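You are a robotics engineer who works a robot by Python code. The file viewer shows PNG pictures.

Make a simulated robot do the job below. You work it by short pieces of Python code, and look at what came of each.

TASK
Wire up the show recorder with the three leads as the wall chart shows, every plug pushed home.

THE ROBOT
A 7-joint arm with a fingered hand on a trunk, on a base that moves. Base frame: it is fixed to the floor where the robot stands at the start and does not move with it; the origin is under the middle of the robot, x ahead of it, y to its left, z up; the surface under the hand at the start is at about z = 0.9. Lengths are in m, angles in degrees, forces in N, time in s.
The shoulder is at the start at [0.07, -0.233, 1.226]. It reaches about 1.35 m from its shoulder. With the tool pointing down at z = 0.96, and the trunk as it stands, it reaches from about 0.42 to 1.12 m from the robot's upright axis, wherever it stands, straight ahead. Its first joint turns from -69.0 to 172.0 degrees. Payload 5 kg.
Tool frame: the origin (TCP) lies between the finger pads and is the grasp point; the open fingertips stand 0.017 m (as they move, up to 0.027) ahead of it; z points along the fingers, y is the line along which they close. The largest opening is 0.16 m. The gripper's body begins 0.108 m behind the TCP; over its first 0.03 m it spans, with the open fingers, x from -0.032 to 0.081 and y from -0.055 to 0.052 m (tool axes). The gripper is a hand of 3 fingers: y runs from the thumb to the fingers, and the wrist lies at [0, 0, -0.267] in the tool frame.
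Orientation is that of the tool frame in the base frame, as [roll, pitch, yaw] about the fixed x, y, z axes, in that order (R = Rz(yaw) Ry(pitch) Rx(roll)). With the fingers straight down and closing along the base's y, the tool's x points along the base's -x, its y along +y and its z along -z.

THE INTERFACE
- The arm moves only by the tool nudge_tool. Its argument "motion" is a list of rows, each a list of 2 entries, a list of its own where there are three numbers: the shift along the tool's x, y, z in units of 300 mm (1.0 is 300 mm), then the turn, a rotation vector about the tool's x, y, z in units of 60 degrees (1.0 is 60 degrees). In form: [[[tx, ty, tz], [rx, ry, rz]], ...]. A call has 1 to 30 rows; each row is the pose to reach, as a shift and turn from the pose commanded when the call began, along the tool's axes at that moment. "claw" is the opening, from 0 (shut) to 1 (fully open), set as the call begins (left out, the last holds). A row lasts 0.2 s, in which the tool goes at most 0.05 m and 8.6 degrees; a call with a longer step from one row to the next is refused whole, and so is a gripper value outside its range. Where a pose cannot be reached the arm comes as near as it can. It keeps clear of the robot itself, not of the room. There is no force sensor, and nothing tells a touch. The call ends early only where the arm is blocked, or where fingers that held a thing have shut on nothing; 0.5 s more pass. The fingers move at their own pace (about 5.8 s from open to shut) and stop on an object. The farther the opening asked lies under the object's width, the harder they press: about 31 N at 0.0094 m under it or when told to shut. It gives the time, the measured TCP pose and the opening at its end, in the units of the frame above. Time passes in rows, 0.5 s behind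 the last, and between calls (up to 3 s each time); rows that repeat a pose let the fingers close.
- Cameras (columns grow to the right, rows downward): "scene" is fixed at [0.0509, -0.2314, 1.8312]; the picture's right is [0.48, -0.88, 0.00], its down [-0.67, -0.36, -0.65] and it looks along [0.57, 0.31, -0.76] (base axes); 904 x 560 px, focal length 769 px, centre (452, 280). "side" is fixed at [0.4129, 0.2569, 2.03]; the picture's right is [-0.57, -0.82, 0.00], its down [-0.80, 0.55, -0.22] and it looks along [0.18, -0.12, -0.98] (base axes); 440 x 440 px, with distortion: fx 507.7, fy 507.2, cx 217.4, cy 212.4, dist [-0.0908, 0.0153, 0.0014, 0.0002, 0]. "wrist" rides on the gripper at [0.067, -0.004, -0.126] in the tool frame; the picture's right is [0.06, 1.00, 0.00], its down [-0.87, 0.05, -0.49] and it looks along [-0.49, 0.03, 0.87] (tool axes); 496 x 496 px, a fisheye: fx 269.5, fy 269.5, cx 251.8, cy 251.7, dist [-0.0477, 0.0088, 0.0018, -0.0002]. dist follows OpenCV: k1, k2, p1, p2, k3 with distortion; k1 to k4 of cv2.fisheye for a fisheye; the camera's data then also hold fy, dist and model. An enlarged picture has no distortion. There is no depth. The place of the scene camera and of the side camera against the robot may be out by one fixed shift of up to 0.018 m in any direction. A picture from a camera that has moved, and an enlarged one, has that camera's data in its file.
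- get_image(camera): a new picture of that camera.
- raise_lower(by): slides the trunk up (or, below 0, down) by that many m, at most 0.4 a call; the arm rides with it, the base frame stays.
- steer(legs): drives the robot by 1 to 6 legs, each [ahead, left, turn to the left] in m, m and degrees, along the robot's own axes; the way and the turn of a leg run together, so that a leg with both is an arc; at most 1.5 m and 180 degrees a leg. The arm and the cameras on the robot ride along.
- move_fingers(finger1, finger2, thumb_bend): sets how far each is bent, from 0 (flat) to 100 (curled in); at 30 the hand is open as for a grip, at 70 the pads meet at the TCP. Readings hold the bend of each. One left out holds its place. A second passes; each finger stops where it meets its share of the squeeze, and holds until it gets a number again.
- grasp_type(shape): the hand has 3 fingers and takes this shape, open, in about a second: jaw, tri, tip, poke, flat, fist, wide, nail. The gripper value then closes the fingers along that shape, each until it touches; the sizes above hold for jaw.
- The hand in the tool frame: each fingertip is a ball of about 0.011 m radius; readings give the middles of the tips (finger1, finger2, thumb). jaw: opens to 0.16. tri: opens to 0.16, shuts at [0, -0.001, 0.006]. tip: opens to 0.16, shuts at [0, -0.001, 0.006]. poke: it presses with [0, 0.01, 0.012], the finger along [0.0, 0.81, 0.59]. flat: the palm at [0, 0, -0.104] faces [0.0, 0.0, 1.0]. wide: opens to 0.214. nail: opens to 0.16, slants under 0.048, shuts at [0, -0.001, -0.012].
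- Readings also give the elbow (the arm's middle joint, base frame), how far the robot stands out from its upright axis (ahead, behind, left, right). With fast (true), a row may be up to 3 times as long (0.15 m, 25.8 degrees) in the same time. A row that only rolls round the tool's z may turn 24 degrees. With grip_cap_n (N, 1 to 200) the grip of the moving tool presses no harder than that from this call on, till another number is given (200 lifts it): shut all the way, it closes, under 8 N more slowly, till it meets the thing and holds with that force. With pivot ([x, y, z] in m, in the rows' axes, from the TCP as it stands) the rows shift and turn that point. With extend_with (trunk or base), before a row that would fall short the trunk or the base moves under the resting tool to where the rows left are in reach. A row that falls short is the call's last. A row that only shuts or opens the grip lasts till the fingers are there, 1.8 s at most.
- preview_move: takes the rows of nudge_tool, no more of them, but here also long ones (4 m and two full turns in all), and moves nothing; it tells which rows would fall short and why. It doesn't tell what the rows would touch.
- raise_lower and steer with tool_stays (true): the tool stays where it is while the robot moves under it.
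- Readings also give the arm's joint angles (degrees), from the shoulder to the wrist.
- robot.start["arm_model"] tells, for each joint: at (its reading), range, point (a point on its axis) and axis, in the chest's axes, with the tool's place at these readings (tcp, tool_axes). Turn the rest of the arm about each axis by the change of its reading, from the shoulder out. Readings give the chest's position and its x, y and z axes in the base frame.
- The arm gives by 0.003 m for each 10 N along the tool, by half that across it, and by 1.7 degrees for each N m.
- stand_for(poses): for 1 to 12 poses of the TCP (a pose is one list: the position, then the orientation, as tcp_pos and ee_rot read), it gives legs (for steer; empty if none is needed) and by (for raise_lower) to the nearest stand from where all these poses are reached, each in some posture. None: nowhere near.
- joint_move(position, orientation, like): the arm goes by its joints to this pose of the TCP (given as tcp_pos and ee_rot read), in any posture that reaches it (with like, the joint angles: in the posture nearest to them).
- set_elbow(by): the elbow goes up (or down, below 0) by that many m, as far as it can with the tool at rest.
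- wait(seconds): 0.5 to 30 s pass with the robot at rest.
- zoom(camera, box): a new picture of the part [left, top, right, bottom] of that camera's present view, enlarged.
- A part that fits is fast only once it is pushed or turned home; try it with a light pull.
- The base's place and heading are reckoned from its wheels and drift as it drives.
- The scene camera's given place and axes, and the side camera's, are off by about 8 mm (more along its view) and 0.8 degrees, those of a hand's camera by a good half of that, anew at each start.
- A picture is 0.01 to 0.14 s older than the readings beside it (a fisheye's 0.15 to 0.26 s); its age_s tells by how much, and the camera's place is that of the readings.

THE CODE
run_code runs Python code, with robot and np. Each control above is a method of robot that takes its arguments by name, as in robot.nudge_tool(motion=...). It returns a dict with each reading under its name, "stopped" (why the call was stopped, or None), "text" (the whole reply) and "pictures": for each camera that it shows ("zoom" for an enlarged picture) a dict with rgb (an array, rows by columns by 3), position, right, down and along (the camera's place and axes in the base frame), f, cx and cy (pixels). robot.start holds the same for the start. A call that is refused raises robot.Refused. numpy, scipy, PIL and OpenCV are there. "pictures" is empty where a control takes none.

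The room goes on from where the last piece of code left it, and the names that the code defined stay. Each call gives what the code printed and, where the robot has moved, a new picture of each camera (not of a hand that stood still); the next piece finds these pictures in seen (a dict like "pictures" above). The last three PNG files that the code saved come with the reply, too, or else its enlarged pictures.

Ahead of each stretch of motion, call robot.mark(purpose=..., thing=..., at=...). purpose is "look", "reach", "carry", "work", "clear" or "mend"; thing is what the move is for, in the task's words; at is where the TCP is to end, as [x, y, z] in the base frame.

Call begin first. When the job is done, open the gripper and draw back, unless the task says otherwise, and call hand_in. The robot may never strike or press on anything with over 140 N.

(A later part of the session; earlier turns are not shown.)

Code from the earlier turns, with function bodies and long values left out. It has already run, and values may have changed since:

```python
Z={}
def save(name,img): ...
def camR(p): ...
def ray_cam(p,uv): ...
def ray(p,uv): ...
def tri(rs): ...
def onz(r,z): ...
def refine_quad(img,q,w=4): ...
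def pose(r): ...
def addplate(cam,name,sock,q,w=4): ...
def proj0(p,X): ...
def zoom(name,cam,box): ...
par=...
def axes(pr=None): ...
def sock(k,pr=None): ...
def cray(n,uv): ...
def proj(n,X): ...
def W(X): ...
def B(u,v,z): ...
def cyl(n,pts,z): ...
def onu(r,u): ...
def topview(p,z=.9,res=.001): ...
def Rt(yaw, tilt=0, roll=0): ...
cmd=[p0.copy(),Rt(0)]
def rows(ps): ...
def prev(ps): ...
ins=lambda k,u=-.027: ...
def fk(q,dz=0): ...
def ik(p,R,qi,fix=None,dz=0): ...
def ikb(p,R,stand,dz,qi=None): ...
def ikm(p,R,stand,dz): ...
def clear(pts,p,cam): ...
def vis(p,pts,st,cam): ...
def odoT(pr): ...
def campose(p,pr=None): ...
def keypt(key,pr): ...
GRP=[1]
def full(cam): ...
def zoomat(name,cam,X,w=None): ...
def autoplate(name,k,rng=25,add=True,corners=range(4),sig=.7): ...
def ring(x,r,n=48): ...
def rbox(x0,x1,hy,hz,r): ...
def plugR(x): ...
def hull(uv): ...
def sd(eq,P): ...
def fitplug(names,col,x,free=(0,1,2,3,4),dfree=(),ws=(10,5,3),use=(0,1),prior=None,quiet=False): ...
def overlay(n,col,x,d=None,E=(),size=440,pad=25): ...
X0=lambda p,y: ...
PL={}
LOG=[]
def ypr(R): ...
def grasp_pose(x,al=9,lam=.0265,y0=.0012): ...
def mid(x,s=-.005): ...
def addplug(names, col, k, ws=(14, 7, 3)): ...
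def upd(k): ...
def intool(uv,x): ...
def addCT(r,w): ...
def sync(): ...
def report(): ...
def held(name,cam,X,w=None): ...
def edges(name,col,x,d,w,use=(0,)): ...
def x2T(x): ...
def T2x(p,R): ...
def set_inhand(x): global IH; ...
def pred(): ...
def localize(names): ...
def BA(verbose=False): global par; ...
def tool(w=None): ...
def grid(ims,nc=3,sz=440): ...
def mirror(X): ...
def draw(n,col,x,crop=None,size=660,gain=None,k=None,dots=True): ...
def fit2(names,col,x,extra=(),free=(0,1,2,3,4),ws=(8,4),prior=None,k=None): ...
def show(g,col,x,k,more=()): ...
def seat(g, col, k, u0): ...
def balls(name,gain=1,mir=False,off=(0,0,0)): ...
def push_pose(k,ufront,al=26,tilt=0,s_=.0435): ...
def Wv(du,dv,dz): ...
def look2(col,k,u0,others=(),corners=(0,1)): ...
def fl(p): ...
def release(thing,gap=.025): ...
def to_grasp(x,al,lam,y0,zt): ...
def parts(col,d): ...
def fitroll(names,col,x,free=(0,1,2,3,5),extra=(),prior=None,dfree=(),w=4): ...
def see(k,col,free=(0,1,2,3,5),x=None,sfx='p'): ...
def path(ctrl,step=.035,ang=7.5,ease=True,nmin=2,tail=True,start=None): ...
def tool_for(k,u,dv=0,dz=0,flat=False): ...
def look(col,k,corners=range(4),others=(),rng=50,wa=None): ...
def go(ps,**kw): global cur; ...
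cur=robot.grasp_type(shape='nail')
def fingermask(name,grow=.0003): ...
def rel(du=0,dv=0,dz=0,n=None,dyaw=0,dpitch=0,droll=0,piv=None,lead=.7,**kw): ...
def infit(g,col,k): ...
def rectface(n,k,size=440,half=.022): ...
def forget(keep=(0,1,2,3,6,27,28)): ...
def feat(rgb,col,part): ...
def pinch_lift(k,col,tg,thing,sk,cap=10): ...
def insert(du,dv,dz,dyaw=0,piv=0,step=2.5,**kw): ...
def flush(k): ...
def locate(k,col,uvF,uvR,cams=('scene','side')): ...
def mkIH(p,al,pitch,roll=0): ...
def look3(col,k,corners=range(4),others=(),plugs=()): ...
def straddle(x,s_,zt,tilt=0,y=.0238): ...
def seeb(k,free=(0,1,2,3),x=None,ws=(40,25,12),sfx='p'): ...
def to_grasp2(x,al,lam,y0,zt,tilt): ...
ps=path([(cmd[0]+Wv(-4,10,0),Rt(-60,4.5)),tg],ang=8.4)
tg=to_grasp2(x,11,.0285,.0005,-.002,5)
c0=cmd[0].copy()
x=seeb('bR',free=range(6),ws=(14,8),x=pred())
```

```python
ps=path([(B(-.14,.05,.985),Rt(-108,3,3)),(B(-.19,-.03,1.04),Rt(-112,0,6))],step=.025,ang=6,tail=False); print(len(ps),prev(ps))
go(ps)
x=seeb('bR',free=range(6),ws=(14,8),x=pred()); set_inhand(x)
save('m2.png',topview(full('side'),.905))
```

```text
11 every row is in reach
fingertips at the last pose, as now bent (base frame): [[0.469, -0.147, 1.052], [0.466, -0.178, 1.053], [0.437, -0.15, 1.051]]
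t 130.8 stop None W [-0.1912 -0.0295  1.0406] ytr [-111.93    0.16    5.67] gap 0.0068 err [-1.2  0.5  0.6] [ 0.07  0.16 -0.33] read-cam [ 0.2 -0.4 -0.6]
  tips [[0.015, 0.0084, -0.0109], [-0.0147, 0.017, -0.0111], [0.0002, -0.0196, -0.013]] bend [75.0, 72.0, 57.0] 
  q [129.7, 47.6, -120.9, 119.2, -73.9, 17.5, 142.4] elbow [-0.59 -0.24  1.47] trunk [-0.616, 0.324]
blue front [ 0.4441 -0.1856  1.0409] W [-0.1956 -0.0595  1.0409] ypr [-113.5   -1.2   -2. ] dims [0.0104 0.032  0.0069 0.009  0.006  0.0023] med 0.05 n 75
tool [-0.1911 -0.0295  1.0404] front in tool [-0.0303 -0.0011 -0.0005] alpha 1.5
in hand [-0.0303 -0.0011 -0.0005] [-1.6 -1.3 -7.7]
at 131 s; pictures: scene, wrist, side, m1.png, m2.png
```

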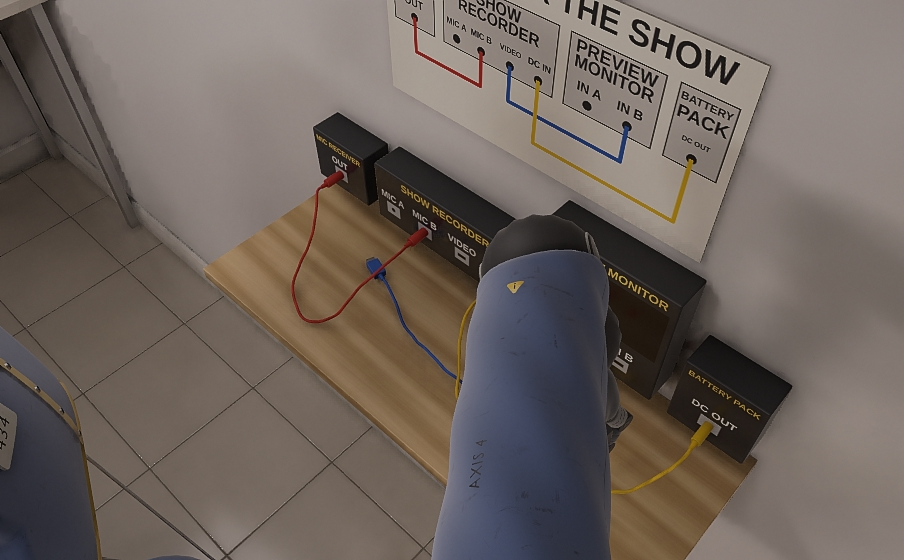

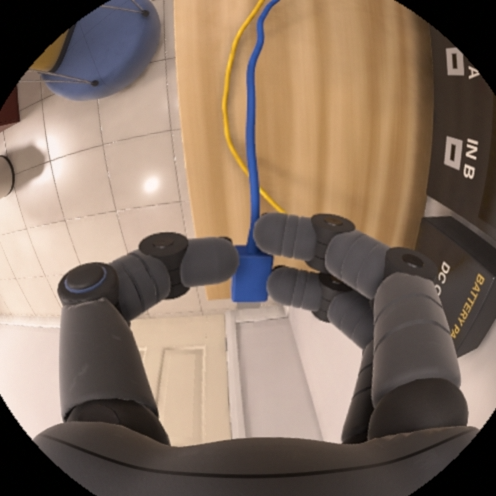

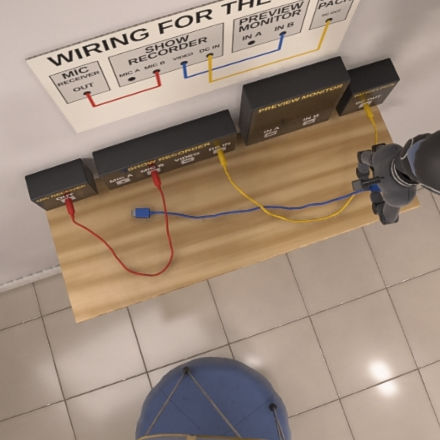

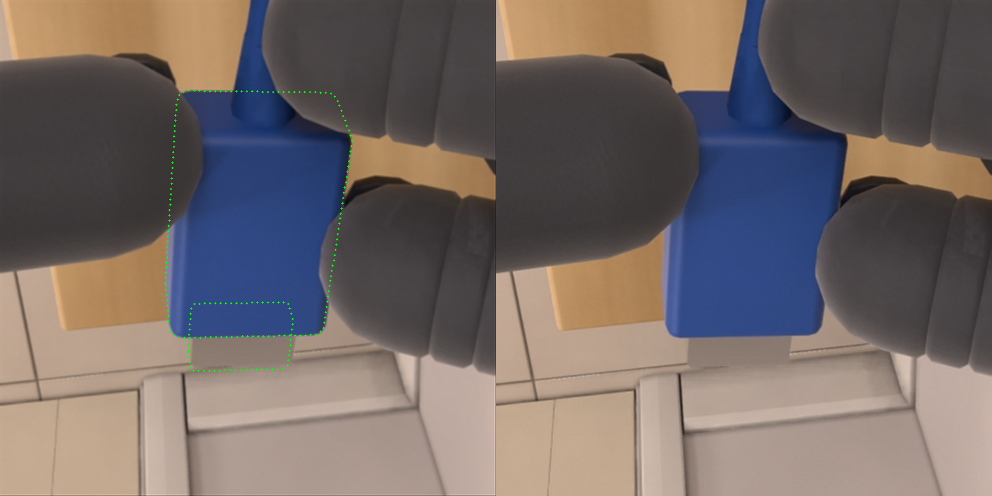

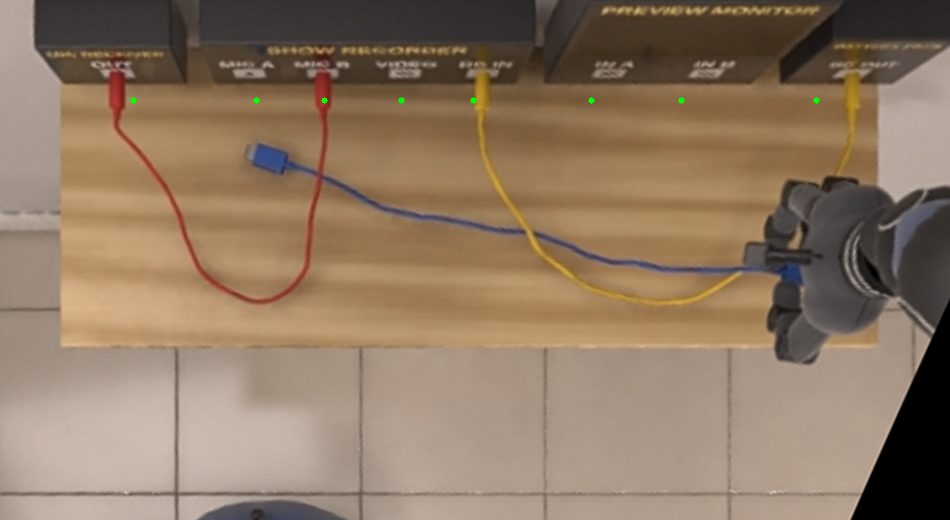

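```python
ps=path([(B(-.205,-.147,1.05),Rt(-90,1,7))],step=.03,ang=6,tail=False); print(len(ps),prev(ps))
go(ps)
save('m2.png',topview(full('side'),.905))
```

```text
7 every row is in reach
fingertips at the last pose, as now bent (base frame): [[0.418, -0.252, 1.062], [0.427, -0.282, 1.064], [0.39, -0.267, 1.061]]
t 133.5 stop None W [-0.2073 -0.1459  1.0506] ytr [-90.14   1.08   6.75] gap 0.0068 err [-2.3  1.1  0.6] [-0.14  0.08 -0.25] read-cam [-0.8  0.3  0.5]
  tips [[0.015, 0.0084, -0.0109], [-0.0147, 0.017, -0.0111], [0.0002, -0.0196, -0.013]] bend [75.0, 72.0, 57.0] 
  q [132.8, 55.4, -125.8, 111.9, -75.9, 18.5, 105.2] elbow [-0.66 -0.27  1.45] trunk [-0.616, 0.324]
at 134 s; pictures: scene, wrist, side, m2.png
```

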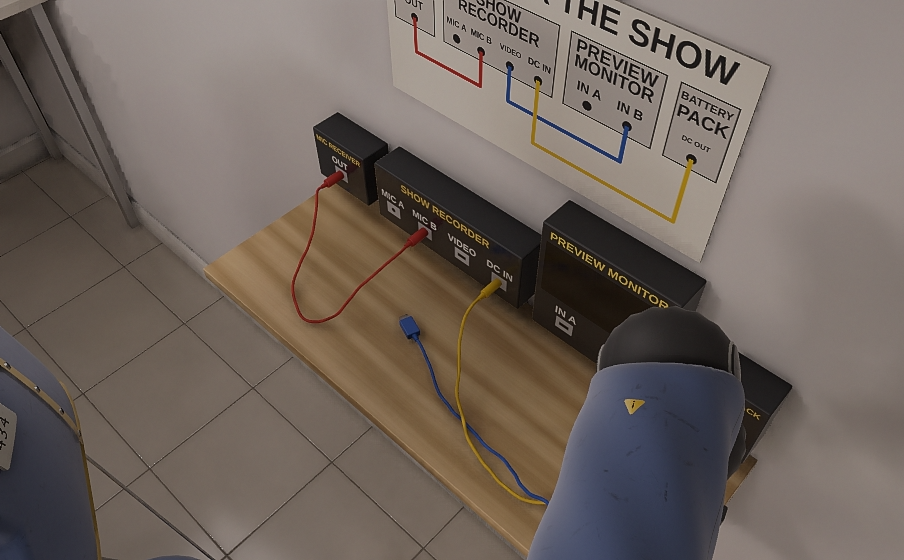

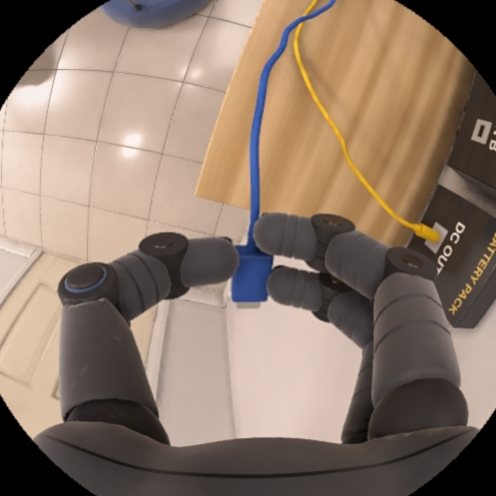

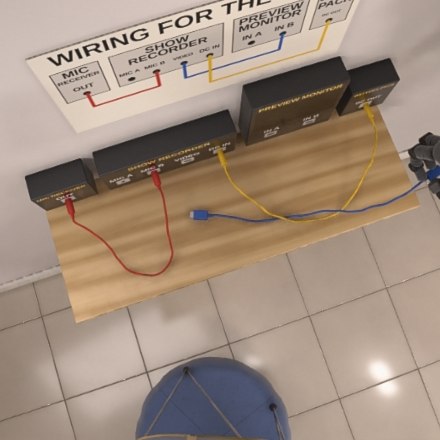

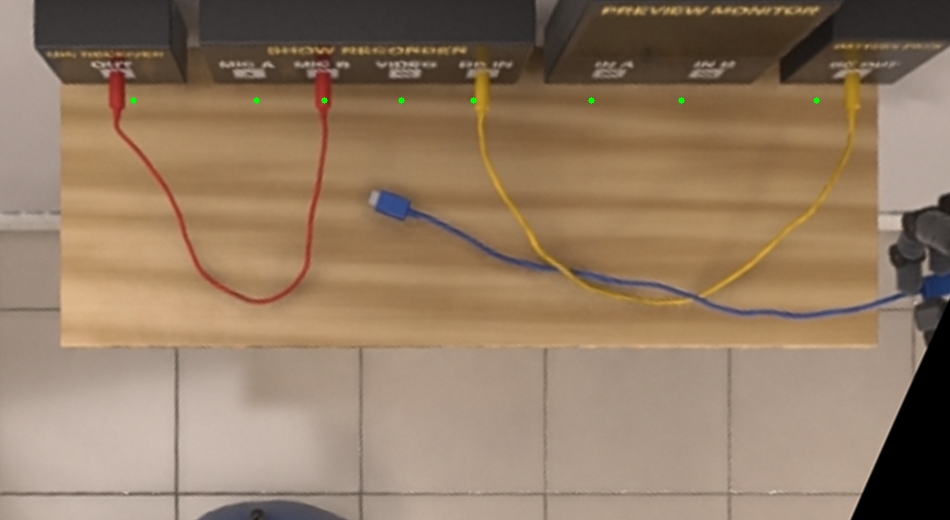

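```python
tp,tR=tool_for('INB',-.023,dv=.0025,dz=.0008,flat=True); print(W(tp),ypr(tR))
ps=path([(B(-.14,-.11,1.05),Rt(-60,1,7)),(B(-.10,.02,1.0),Rt(-20,1,7.5)),(tp,tR)],step=.028,ang=7); print(len(ps),prev(ps))
go(ps)
def infitb(g,k,x=None):
    x,d,i=fitplug([g+'a'],'blue',pred() if x is None else x,free=range(6),ws=(12,6,4,3),use=(0,)); show(g,'blue',x,k); set_inhand(x)
    print('   front-sock',((W(x[:3])-W(sock(k)))*1000).round(1),'tip-sock',((W(mid(x,.009))-W(sock(k)))*1000).round(1),'yaw,pitch,roll err',np.degrees(x[3:]-[par['wall'][0],0,0]).round(1)); return x
g=look3('blue','INB'); x=infitb(g,'INB')
```

```text
[-0.0533  0.0215  0.9829] [-13.9214   1.4978   7.6185]
16 every row is in reach
fingertips at the last pose, as now bent (base frame): [[0.589, -0.135, 0.994], [0.62, -0.134, 0.996], [0.597, -0.166, 0.993]]
t 137.2 stop None W [-0.055   0.023   0.9832] ytr [-13.83   1.68   7.55] gap 0.0068 err [-1.8  1.4  0.3] [ 0.09  0.18 -0.07] read-cam [ 0.8  0.4 -1.8]
  tips [[0.015, 0.0084, -0.0109], [-0.0147, 0.017, -0.0111], [0.0002, -0.0196, -0.013]] bend [75.0, 72.0, 57.0] 
  q [122.3, 33.2, -126.0, 100.8, -61.6, 27.2, 42.7] elbow [-0.46 -0.18  1.47] trunk [-0.616, 0.324]
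w67b INB shift [17.8 -8.4] score 50.0 shape 2.2
G67 [-0.6882 -1.8676  1.3766  0.0333 -1.1853  0.5961] +- [0.5  0.51 0.41 2.59 2.69 2.19] rms 0.17
tool [-0.0552  0.0208  0.9845] cmd [-0.0533  0.0215  0.9829] chest [0.0015, -0.0058, 1.0]
blue front [ 0.6274 -0.1533  0.9886] W [-0.0277  0.0209  0.9886] ypr [-12.1  -4.4   3.5] dims [0.0104 0.032  0.0069 0.009  0.006  0.0023] med 0.25 n 62
in hand [-0.0275 -0.0002 -0.0033] [ 1.2 -6.3 -4. ]
   front-sock [-27.7   2.2   4.9] tip-sock [-18.8   2.8   4.2] yaw,pitch,roll err [ 3.5 -4.4  3.5]
at 137 s; pictures: scene, wrist, side, m1.png
```

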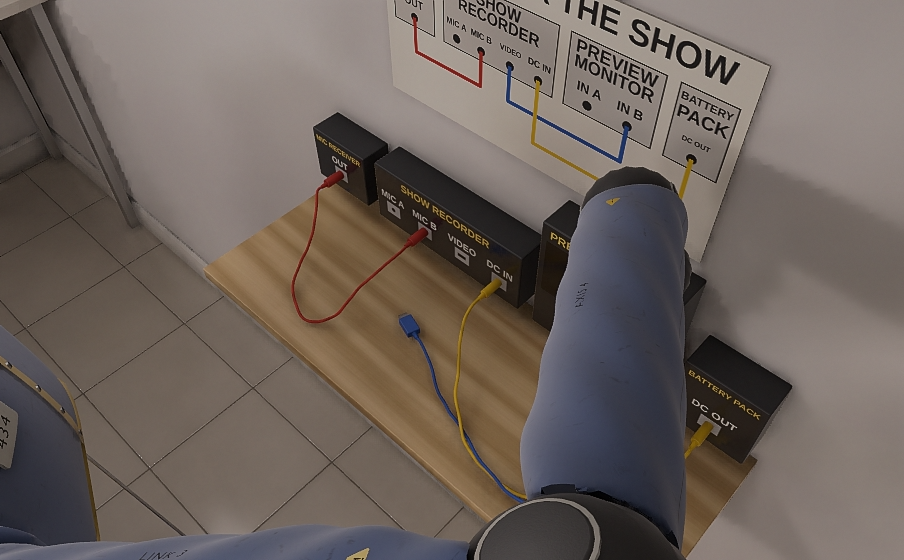

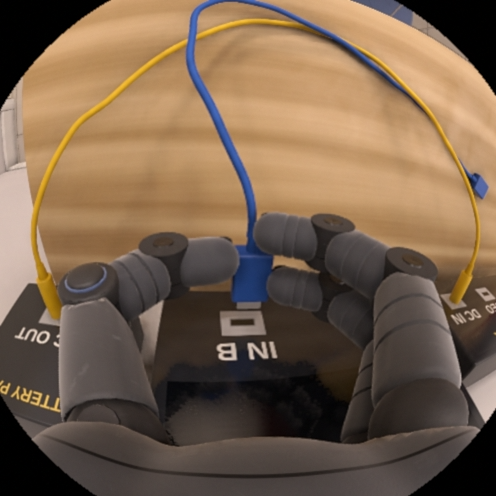

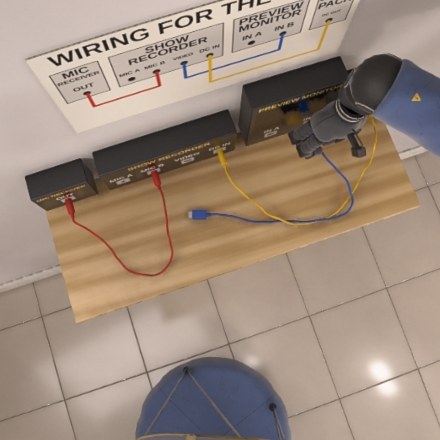

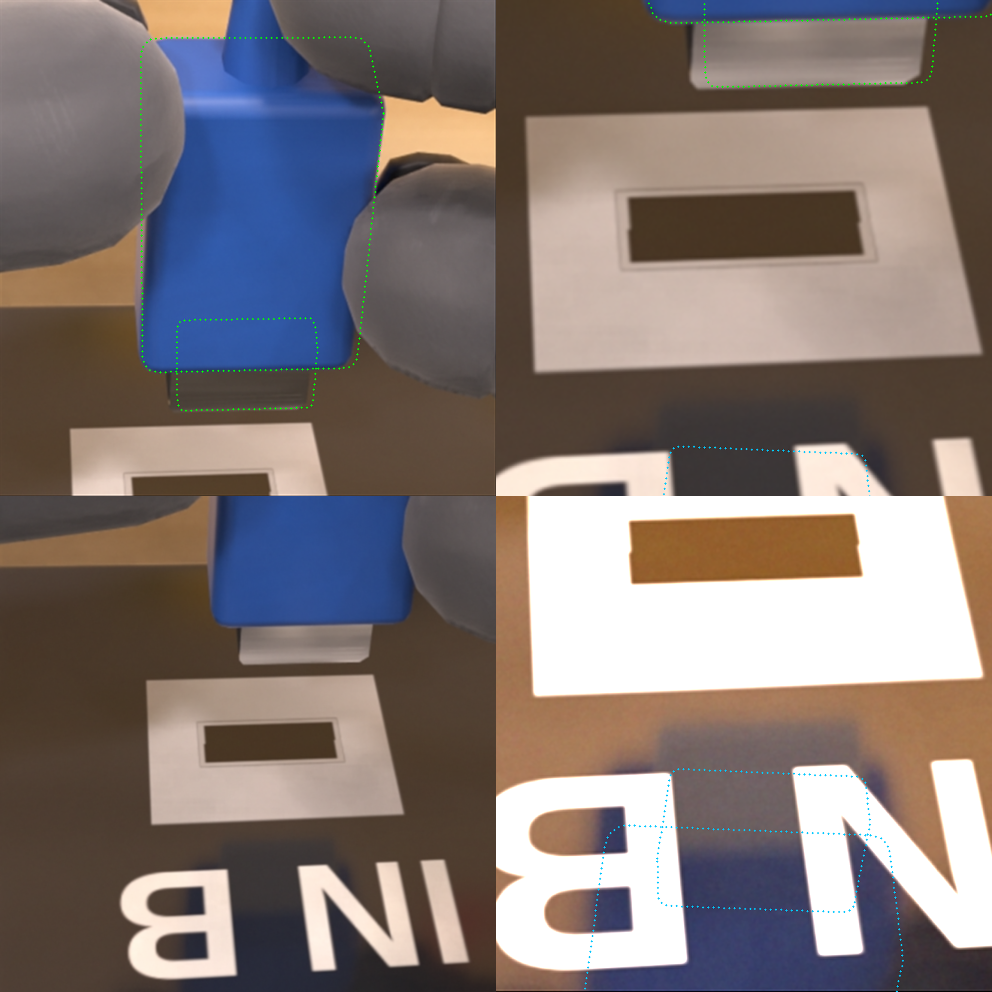

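```python
IH=mkIH([-.0303,-.0011,-.0005],1.6,-1.3,-7.7); x=pred(); show(g,'blue',x,'INB')
def pr(x,k): print('front-sock',((W(x[:3])-W(sock(k)))*1000).round(1),'tip-sock',((W(mid(x,.009))-W(sock(k)))*1000).round(1),'ypr err',np.degrees(x[3:]-[par['wall'][0],0,0]).round(1))
pr(x,'INB')
```

```text
front-sock [-24.9   1.8   2.1] tip-sock [-15.9   1.8   2.1] ypr err [ 0.1  0.2 -0.1]
at 137 s; pictures: m1.png
```

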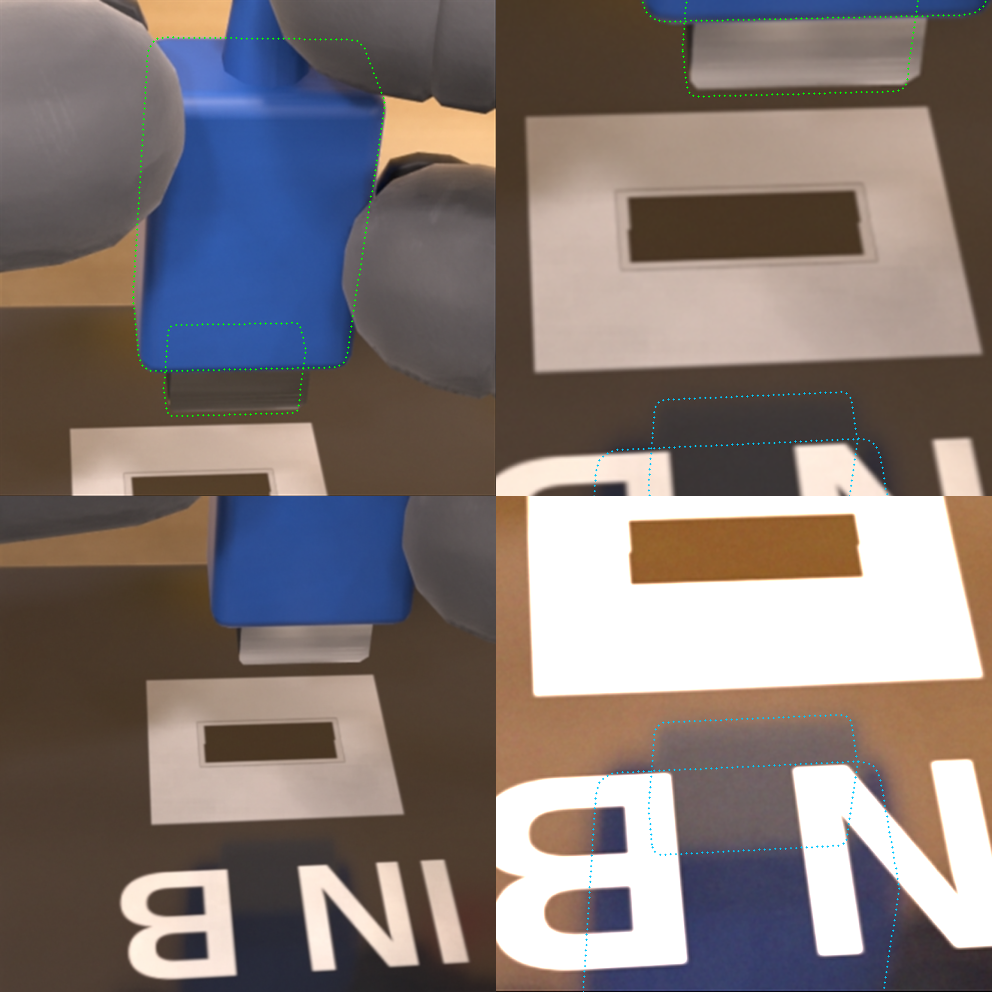

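```python
IH=mkIH([-.0303,-.0008,-.0005],.9,-1.3,-7.7)
rel(13.3,-2.3,-2.1,dyaw=-.7,dpitch=1,piv=.009)
g=look3('blue','INB',corners=(0,1,2)); x=pred(); show(g,'blue',x,'INB'); pr(x,'INB')
save('m2.png',rectface(g+'b','INB',660,.0165))
```

```text
t 138.3 stop None W [-0.0406  0.0199  0.9785] ytr [-14.22   2.36   7.62] gap 0.0068 err [-0.7  0.2 -1.6] [ 0.27 -0.15  0.03] read-cam [-0.   0.3 -0.1]
  tips [[0.015, 0.0084, -0.0109], [-0.0147, 0.017, -0.0111], [0.0002, -0.0196, -0.013]] bend [75.0, 72.0, 57.0] 
  q [121.4, 32.7, -125.7, 99.2, -61.1, 26.9, 42.5] elbow [-0.45 -0.18  1.46] trunk [-0.616, 0.324]
w68b INB shift [24.1 -3.9] score 38.0 shape 2.7
G68 [-1.0208 -2.3514  0.555  -1.0326 -1.0275  0.3978] +- [0.52 0.48 0.44 2.96 2.84 2.27] rms 0.42
tool [-0.041   0.0172  0.9791] cmd [-0.0399  0.0197  0.9801] chest [0.0017, -0.0058, 1.0]
front-sock [-10.7  -1.8  -2.8] tip-sock [-1.7 -1.8 -2.7] ypr err [ 0.3  1.  -0.1]
at 138 s; pictures: scene, wrist, side, m1.png, m2.png
```

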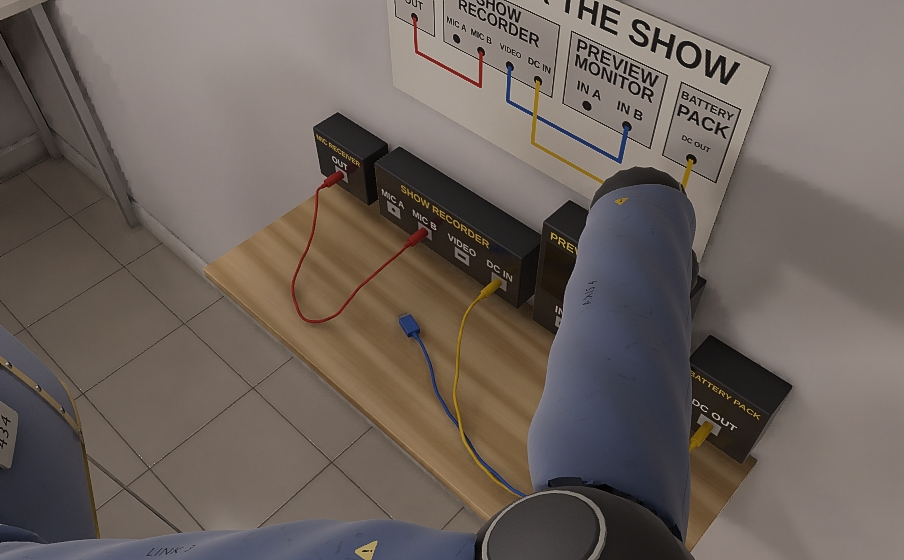

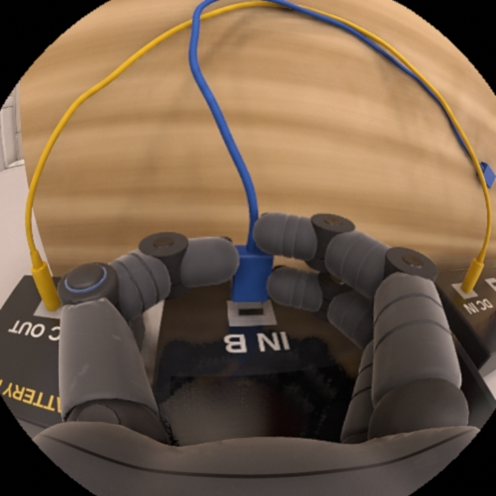

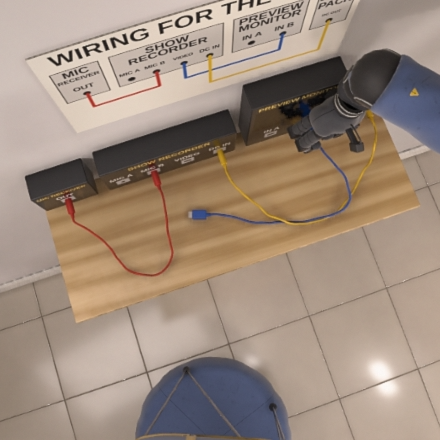

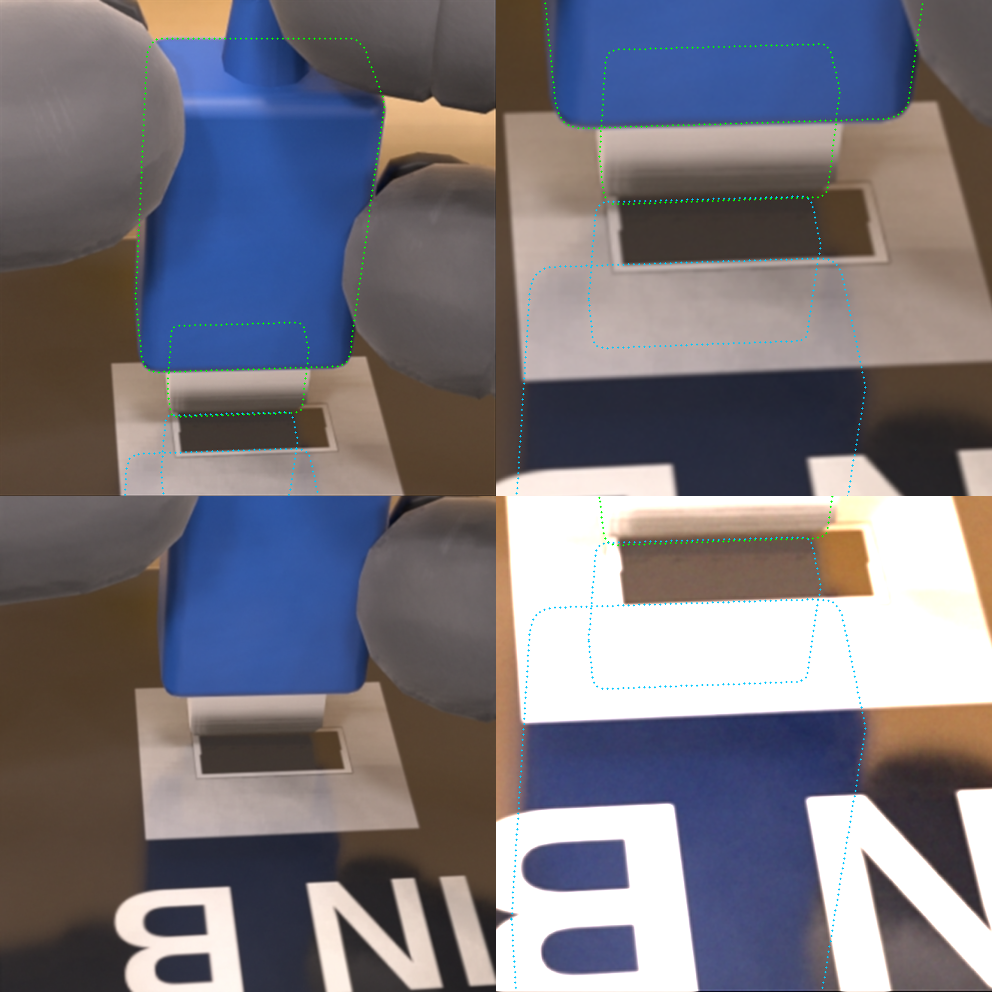

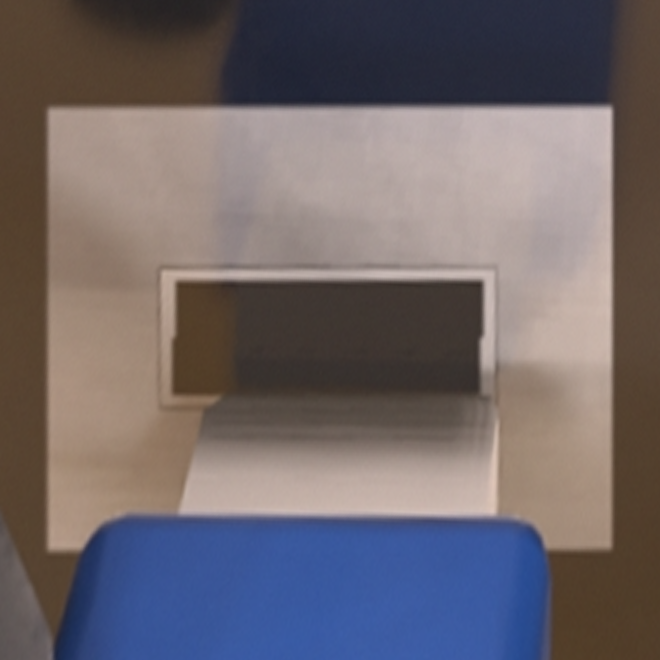

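```python
rel(0,1.6,2.2,n=3)
g=look3('blue','INB',corners=(0,1,2)); x=pred(); show(g,'blue',x,'INB'); pr(x,'INB')
save('m2.png',rectface(g+'b','INB',660,.0165))
```

```text
t 139.1 stop None W [-0.0391  0.0215  0.9811] ytr [-14.26   2.39   7.72] gap 0.0068 err [ 0.8  0.2 -1.2] [ 0.23 -0.12  0.13] read-cam [-0.3  0.3  0.9]
  tips [[0.015, 0.0084, -0.0109], [-0.0147, 0.017, -0.0111], [0.0002, -0.0196, -0.013]] bend [75.0, 72.0, 57.0] 
  q [121.5, 32.6, -125.6, 99.2, -61.2, 27.0, 42.5] elbow [-0.45 -0.17  1.46] trunk [-0.616, 0.324]
w69b INB shift [24.4  5.8] score 34.0 shape 5.4
G69 [-2.2282 -2.007   0.575  -1.3347 -1.7316 -0.9391] +- [0.59 0.54 0.5  3.2  3.18 2.45] rms 0.66
tool [-0.0405  0.0188  0.9817] cmd [-0.0399  0.0213  0.9823] chest [0.0016, -0.0058, 1.0]
front-sock [-10.3  -0.2  -0.2] tip-sock [-1.3 -0.2 -0. ] ypr err [ 0.3  1.  -0. ]
at 139 s; pictures: scene, wrist, side, m1.png, m2.png
```

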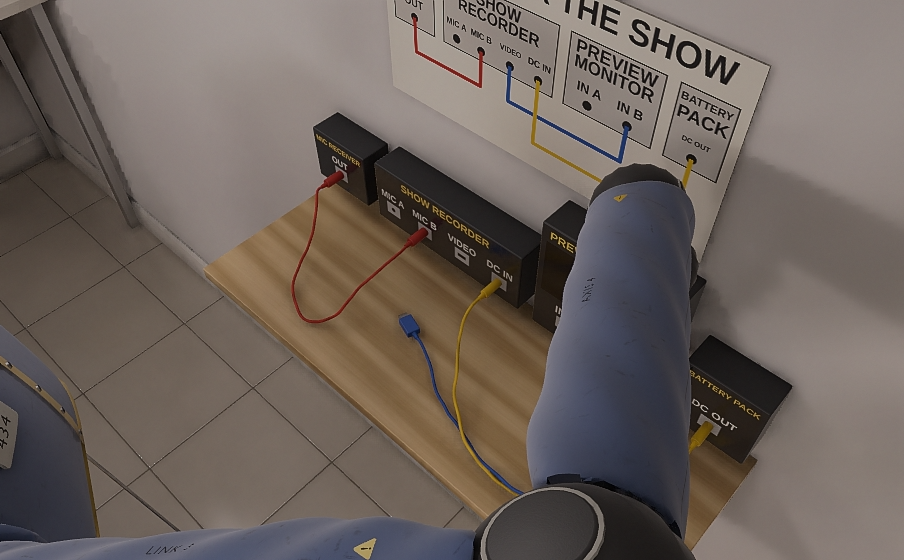

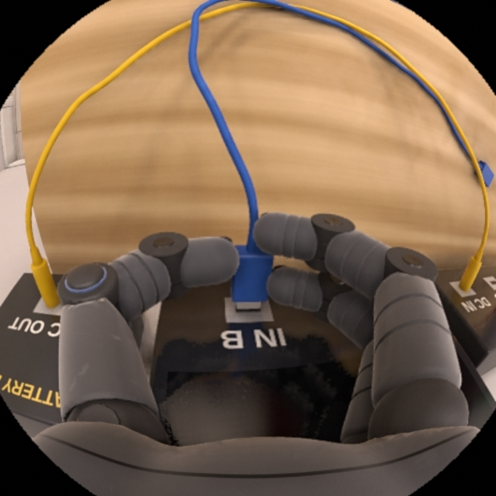

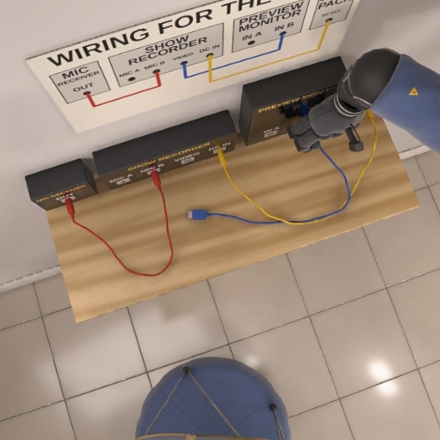

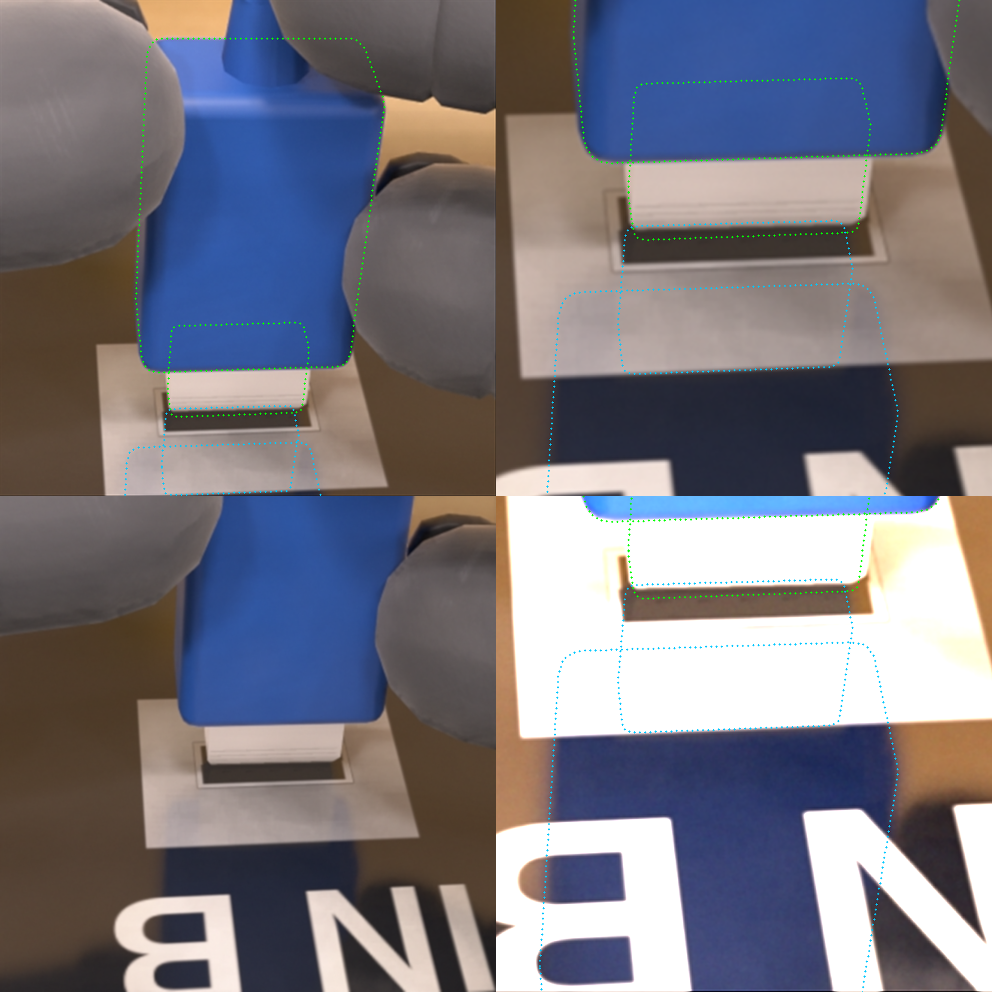

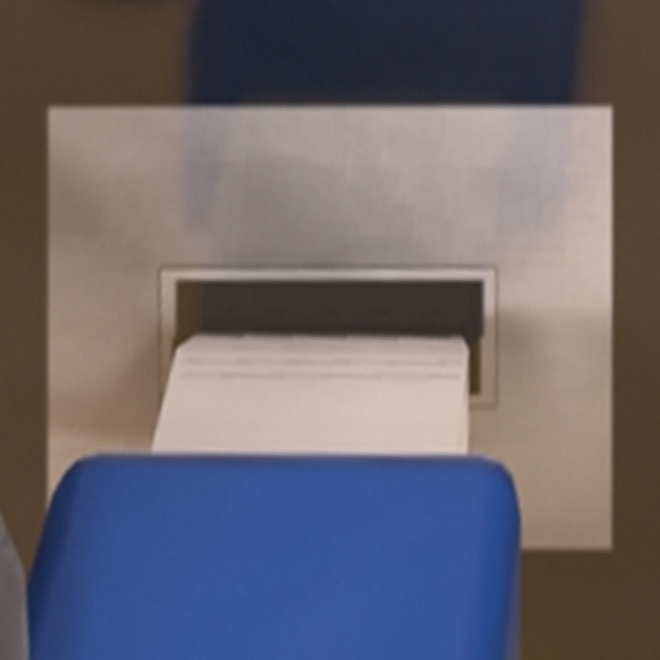

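```python
robot.mark(purpose='work',thing='push blue plug home into IN B',at=fl(tool_for('INB',0,flat=True)[0]))
rel(12.5,0,0,n=7)
i1=flush('INB'); x=seeb('bR',free=range(6),ws=(10,6),x=pred()); save('m2.png',grid([i1,Z['w%db'%GRP[0]]['rgb']]))
```

```text
t 140.8 stop None W [-0.0302  0.0223  0.9829] ytr [-14.3    2.45   7.61] gap 0.007 err [-2.8  1.   0.6] [ 0.19 -0.05  0.02] read-cam [-0.2 -1.1  0.8]
  tips [[0.015, 0.0084, -0.0109], [-0.0147, 0.017, -0.0111], [0.0002, -0.0196, -0.013]] bend [75.0, 72.0, 57.0] 
  q [121.1, 31.7, -125.4, 97.5, -61.4, 27.5, 42.1] elbow [-0.44 -0.17  1.46] trunk [-0.616, 0.324]
tool [-0.0302  0.0223  0.9829] cmd [-0.0274  0.0213  0.9823] chest [0.0007, -0.0056, 1.0]
blue front [ 0.6536 -0.1594  0.9826] W [-0.0009  0.0221  0.9826] ypr [-15.6   1.5  -3.2] dims [0.0104 0.032  0.0069 0.009  0.006  0.0023] med 0.22 n 50
tool [-0.0302  0.0223  0.9829] front in tool [-0.0293 -0.0009  0.0014] alpha 1.3
at 141 s; pictures: scene, wrist, side, m1.png, m2.png
```

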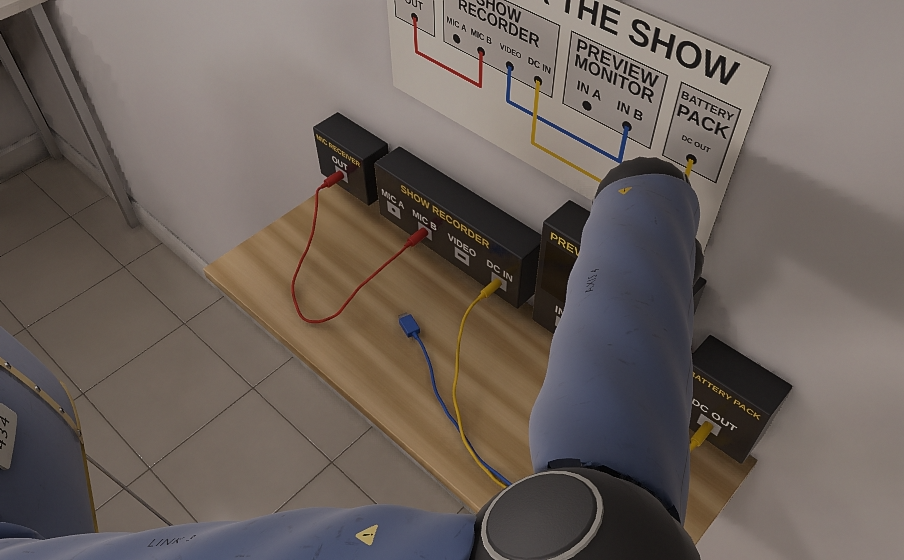

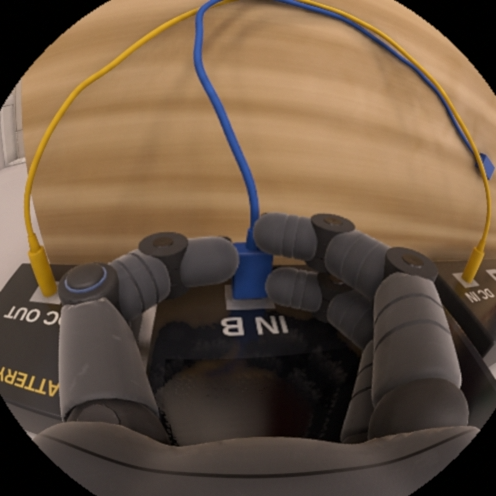

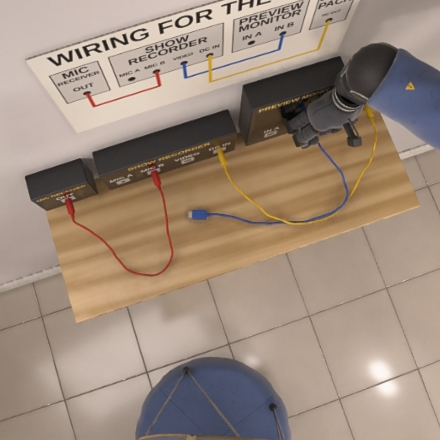

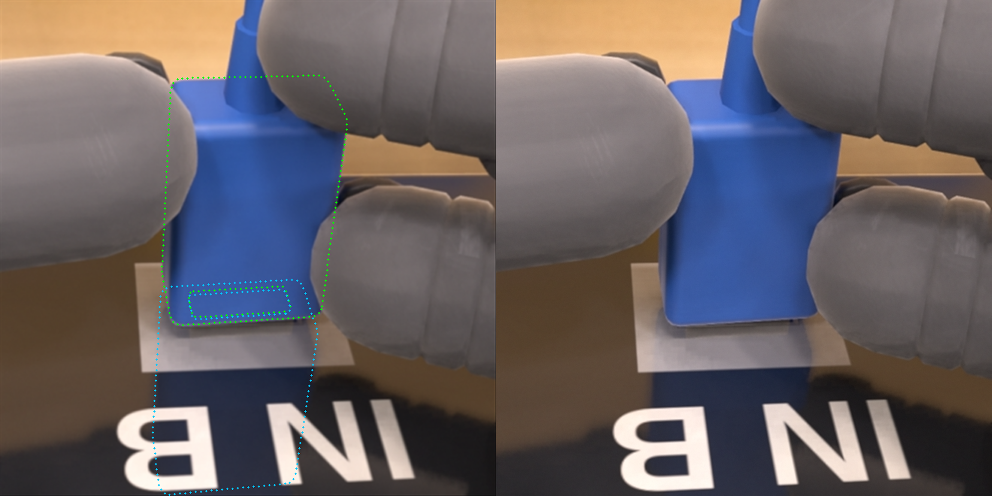

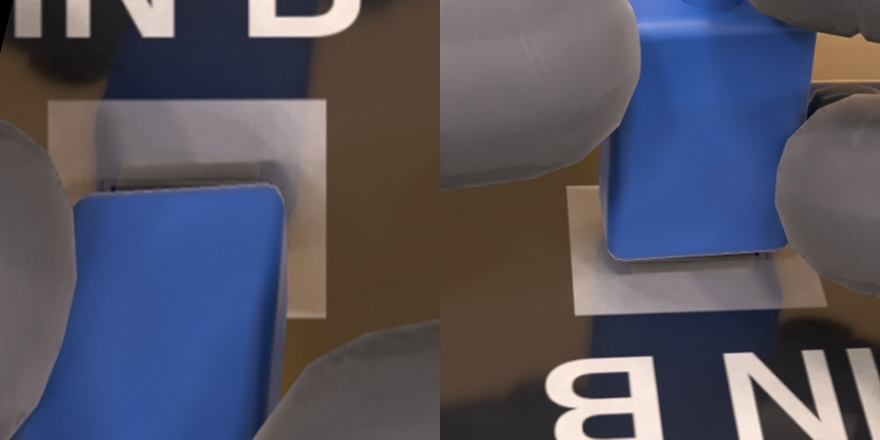

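```python
import inspect
print(W(cmd[0]), ypr(cmd[1]))
```

```text
[-0.0274  0.0213  0.9823] [-14.4879   2.5064   7.5944]
at 141 s; pictures: none, as the robot has not moved
```

```python
robot.mark(purpose='work',thing='blue plug into IN B',at=fl(cmd[0]+Wv(4.5,0,0)))
rel(4.5,0,0,n=4,dpitch=1,droll=1.5,piv=0)
im=flush('INB'); g='w%db'%GRP[0]
save('m1.png',grid([im,Z[g]['rgb']],2,496))
print(cur['text'])
```

```text
t 141.6 stop None W [-0.0277  0.0219  0.9831] ytr [-14.42   3.23   9.21] gap 0.0064 err [-4.8  0.6  1.3] [-0.08 -0.32  0.14] read-cam [0.9 1.  0.3]
  tips [[0.0153, 0.008, -0.0099], [-0.0141, 0.0159, -0.0118], [0.0002, -0.0196, -0.013]] bend [75.0, 72.0, 57.0] 
  q [120.6, 32.5, -124.9, 97.3, -60.5, 27.8, 42.0] elbow [-0.45 -0.18  1.46] trunk [-0.616, 0.324]
tool [-0.0277  0.0219  0.9831] cmd [-0.0229  0.0214  0.9818] chest [0.0001, -0.0053, 1.0]
time: 141.6
tcp_pos: [0.6289, -0.1516, 0.9834]
ee_rot: [170.8, 3.1, 165.1]
finger_gap: 0.0064
shape: nail
bend: [75.0, 72.0, 57.0]
fingertips: [[0.0153, 0.008, -0.0099], [-0.0141, 0.0159, -0.0118], [0.0002, -0.0196, -0.013]]
joint angles: [120.6, 32.5, -124.9, 97.3, -60.5, 27.8, 42.0]
elbow: [0.1695, -0.23, 1.4568]
joints allow a turn about the tool's z of: [130.0, -220.0]
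trunk travel left (down, up): [-0.616, 0.324]
robot x, y, heading: [0.0841, 0.4824, -37.7]
stands out: [0.882, 0.28, 0.28, 0.615]
chest position: [0.0869, 0.4764, 1.2252]
chest axes: [[0.7915, -0.6111, -0.0033], [0.6111, 0.7915, 0.0042], [0.0001, -0.0053, 1.0]]
at 142 s; pictures: scene, wrist, side, m1.png
```

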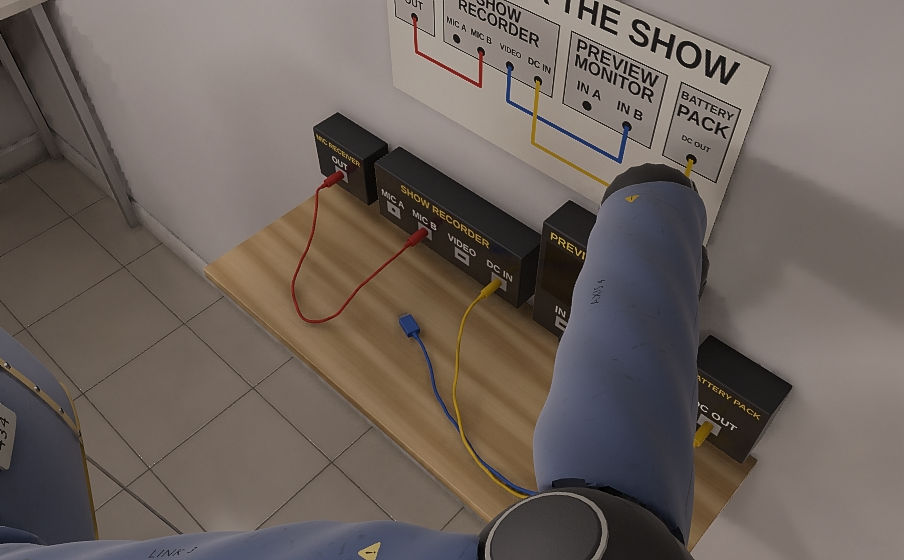

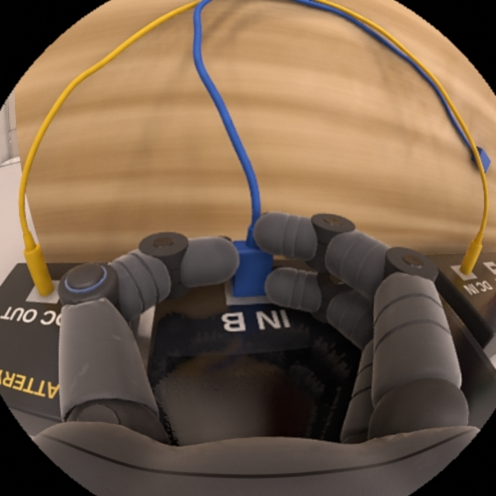

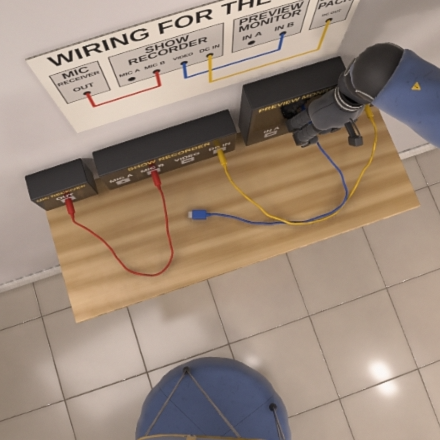

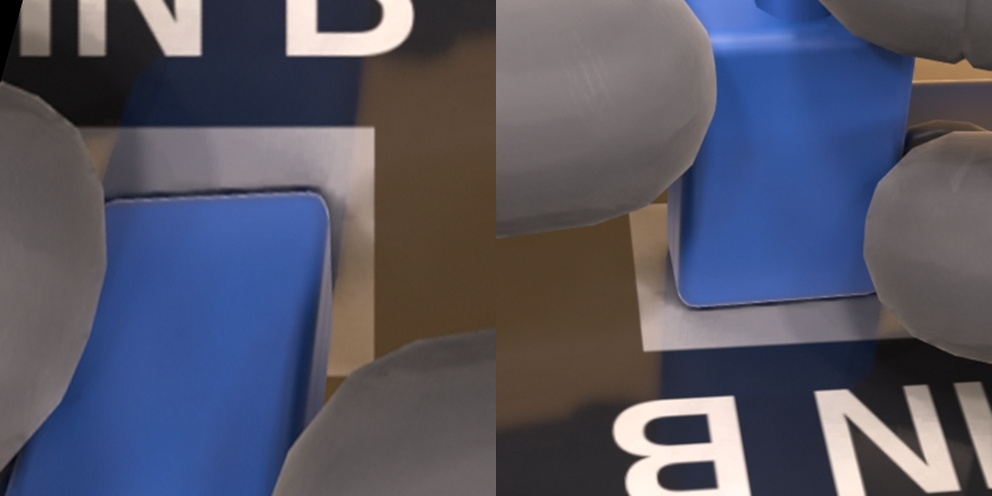

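```python
robot.mark(purpose='work',thing='blue plug in IN B (light pull)',at=fl(cmd[0]+Wv(-6.3,0,0)))
im0=im
rel(-6.3,0.2,0.7,n=4)
im=flush('INB'); g='w%db'%GRP[0]
save('m1.png',grid([im0,im,Z[g]['rgb']],3,440))
```

```text
t 142.5 stop None W [-0.0273  0.0231  0.9833] ytr [-14.43   3.34   9.19] gap 0.006 err [1.9 1.6 0.8] [-0.1  -0.21  0.12] read-cam [-1.7 -0.2 -0.3]
  tips [[0.0153, 0.008, -0.0099], [-0.0141, 0.0159, -0.0118], [0.0002, -0.0196, -0.013]] bend [75.0, 72.0, 57.0] 
  q [121.1, 32.7, -125.5, 98.0, -59.8, 27.7, 42.4] elbow [-0.45 -0.18  1.46] trunk [-0.616, 0.324]
tool [-0.0273  0.0231  0.9833] cmd [-0.0292  0.0216  0.9825] chest [0.0019, -0.0059, 1.0]
at 143 s; pictures: scene, wrist, side, m1.png
```

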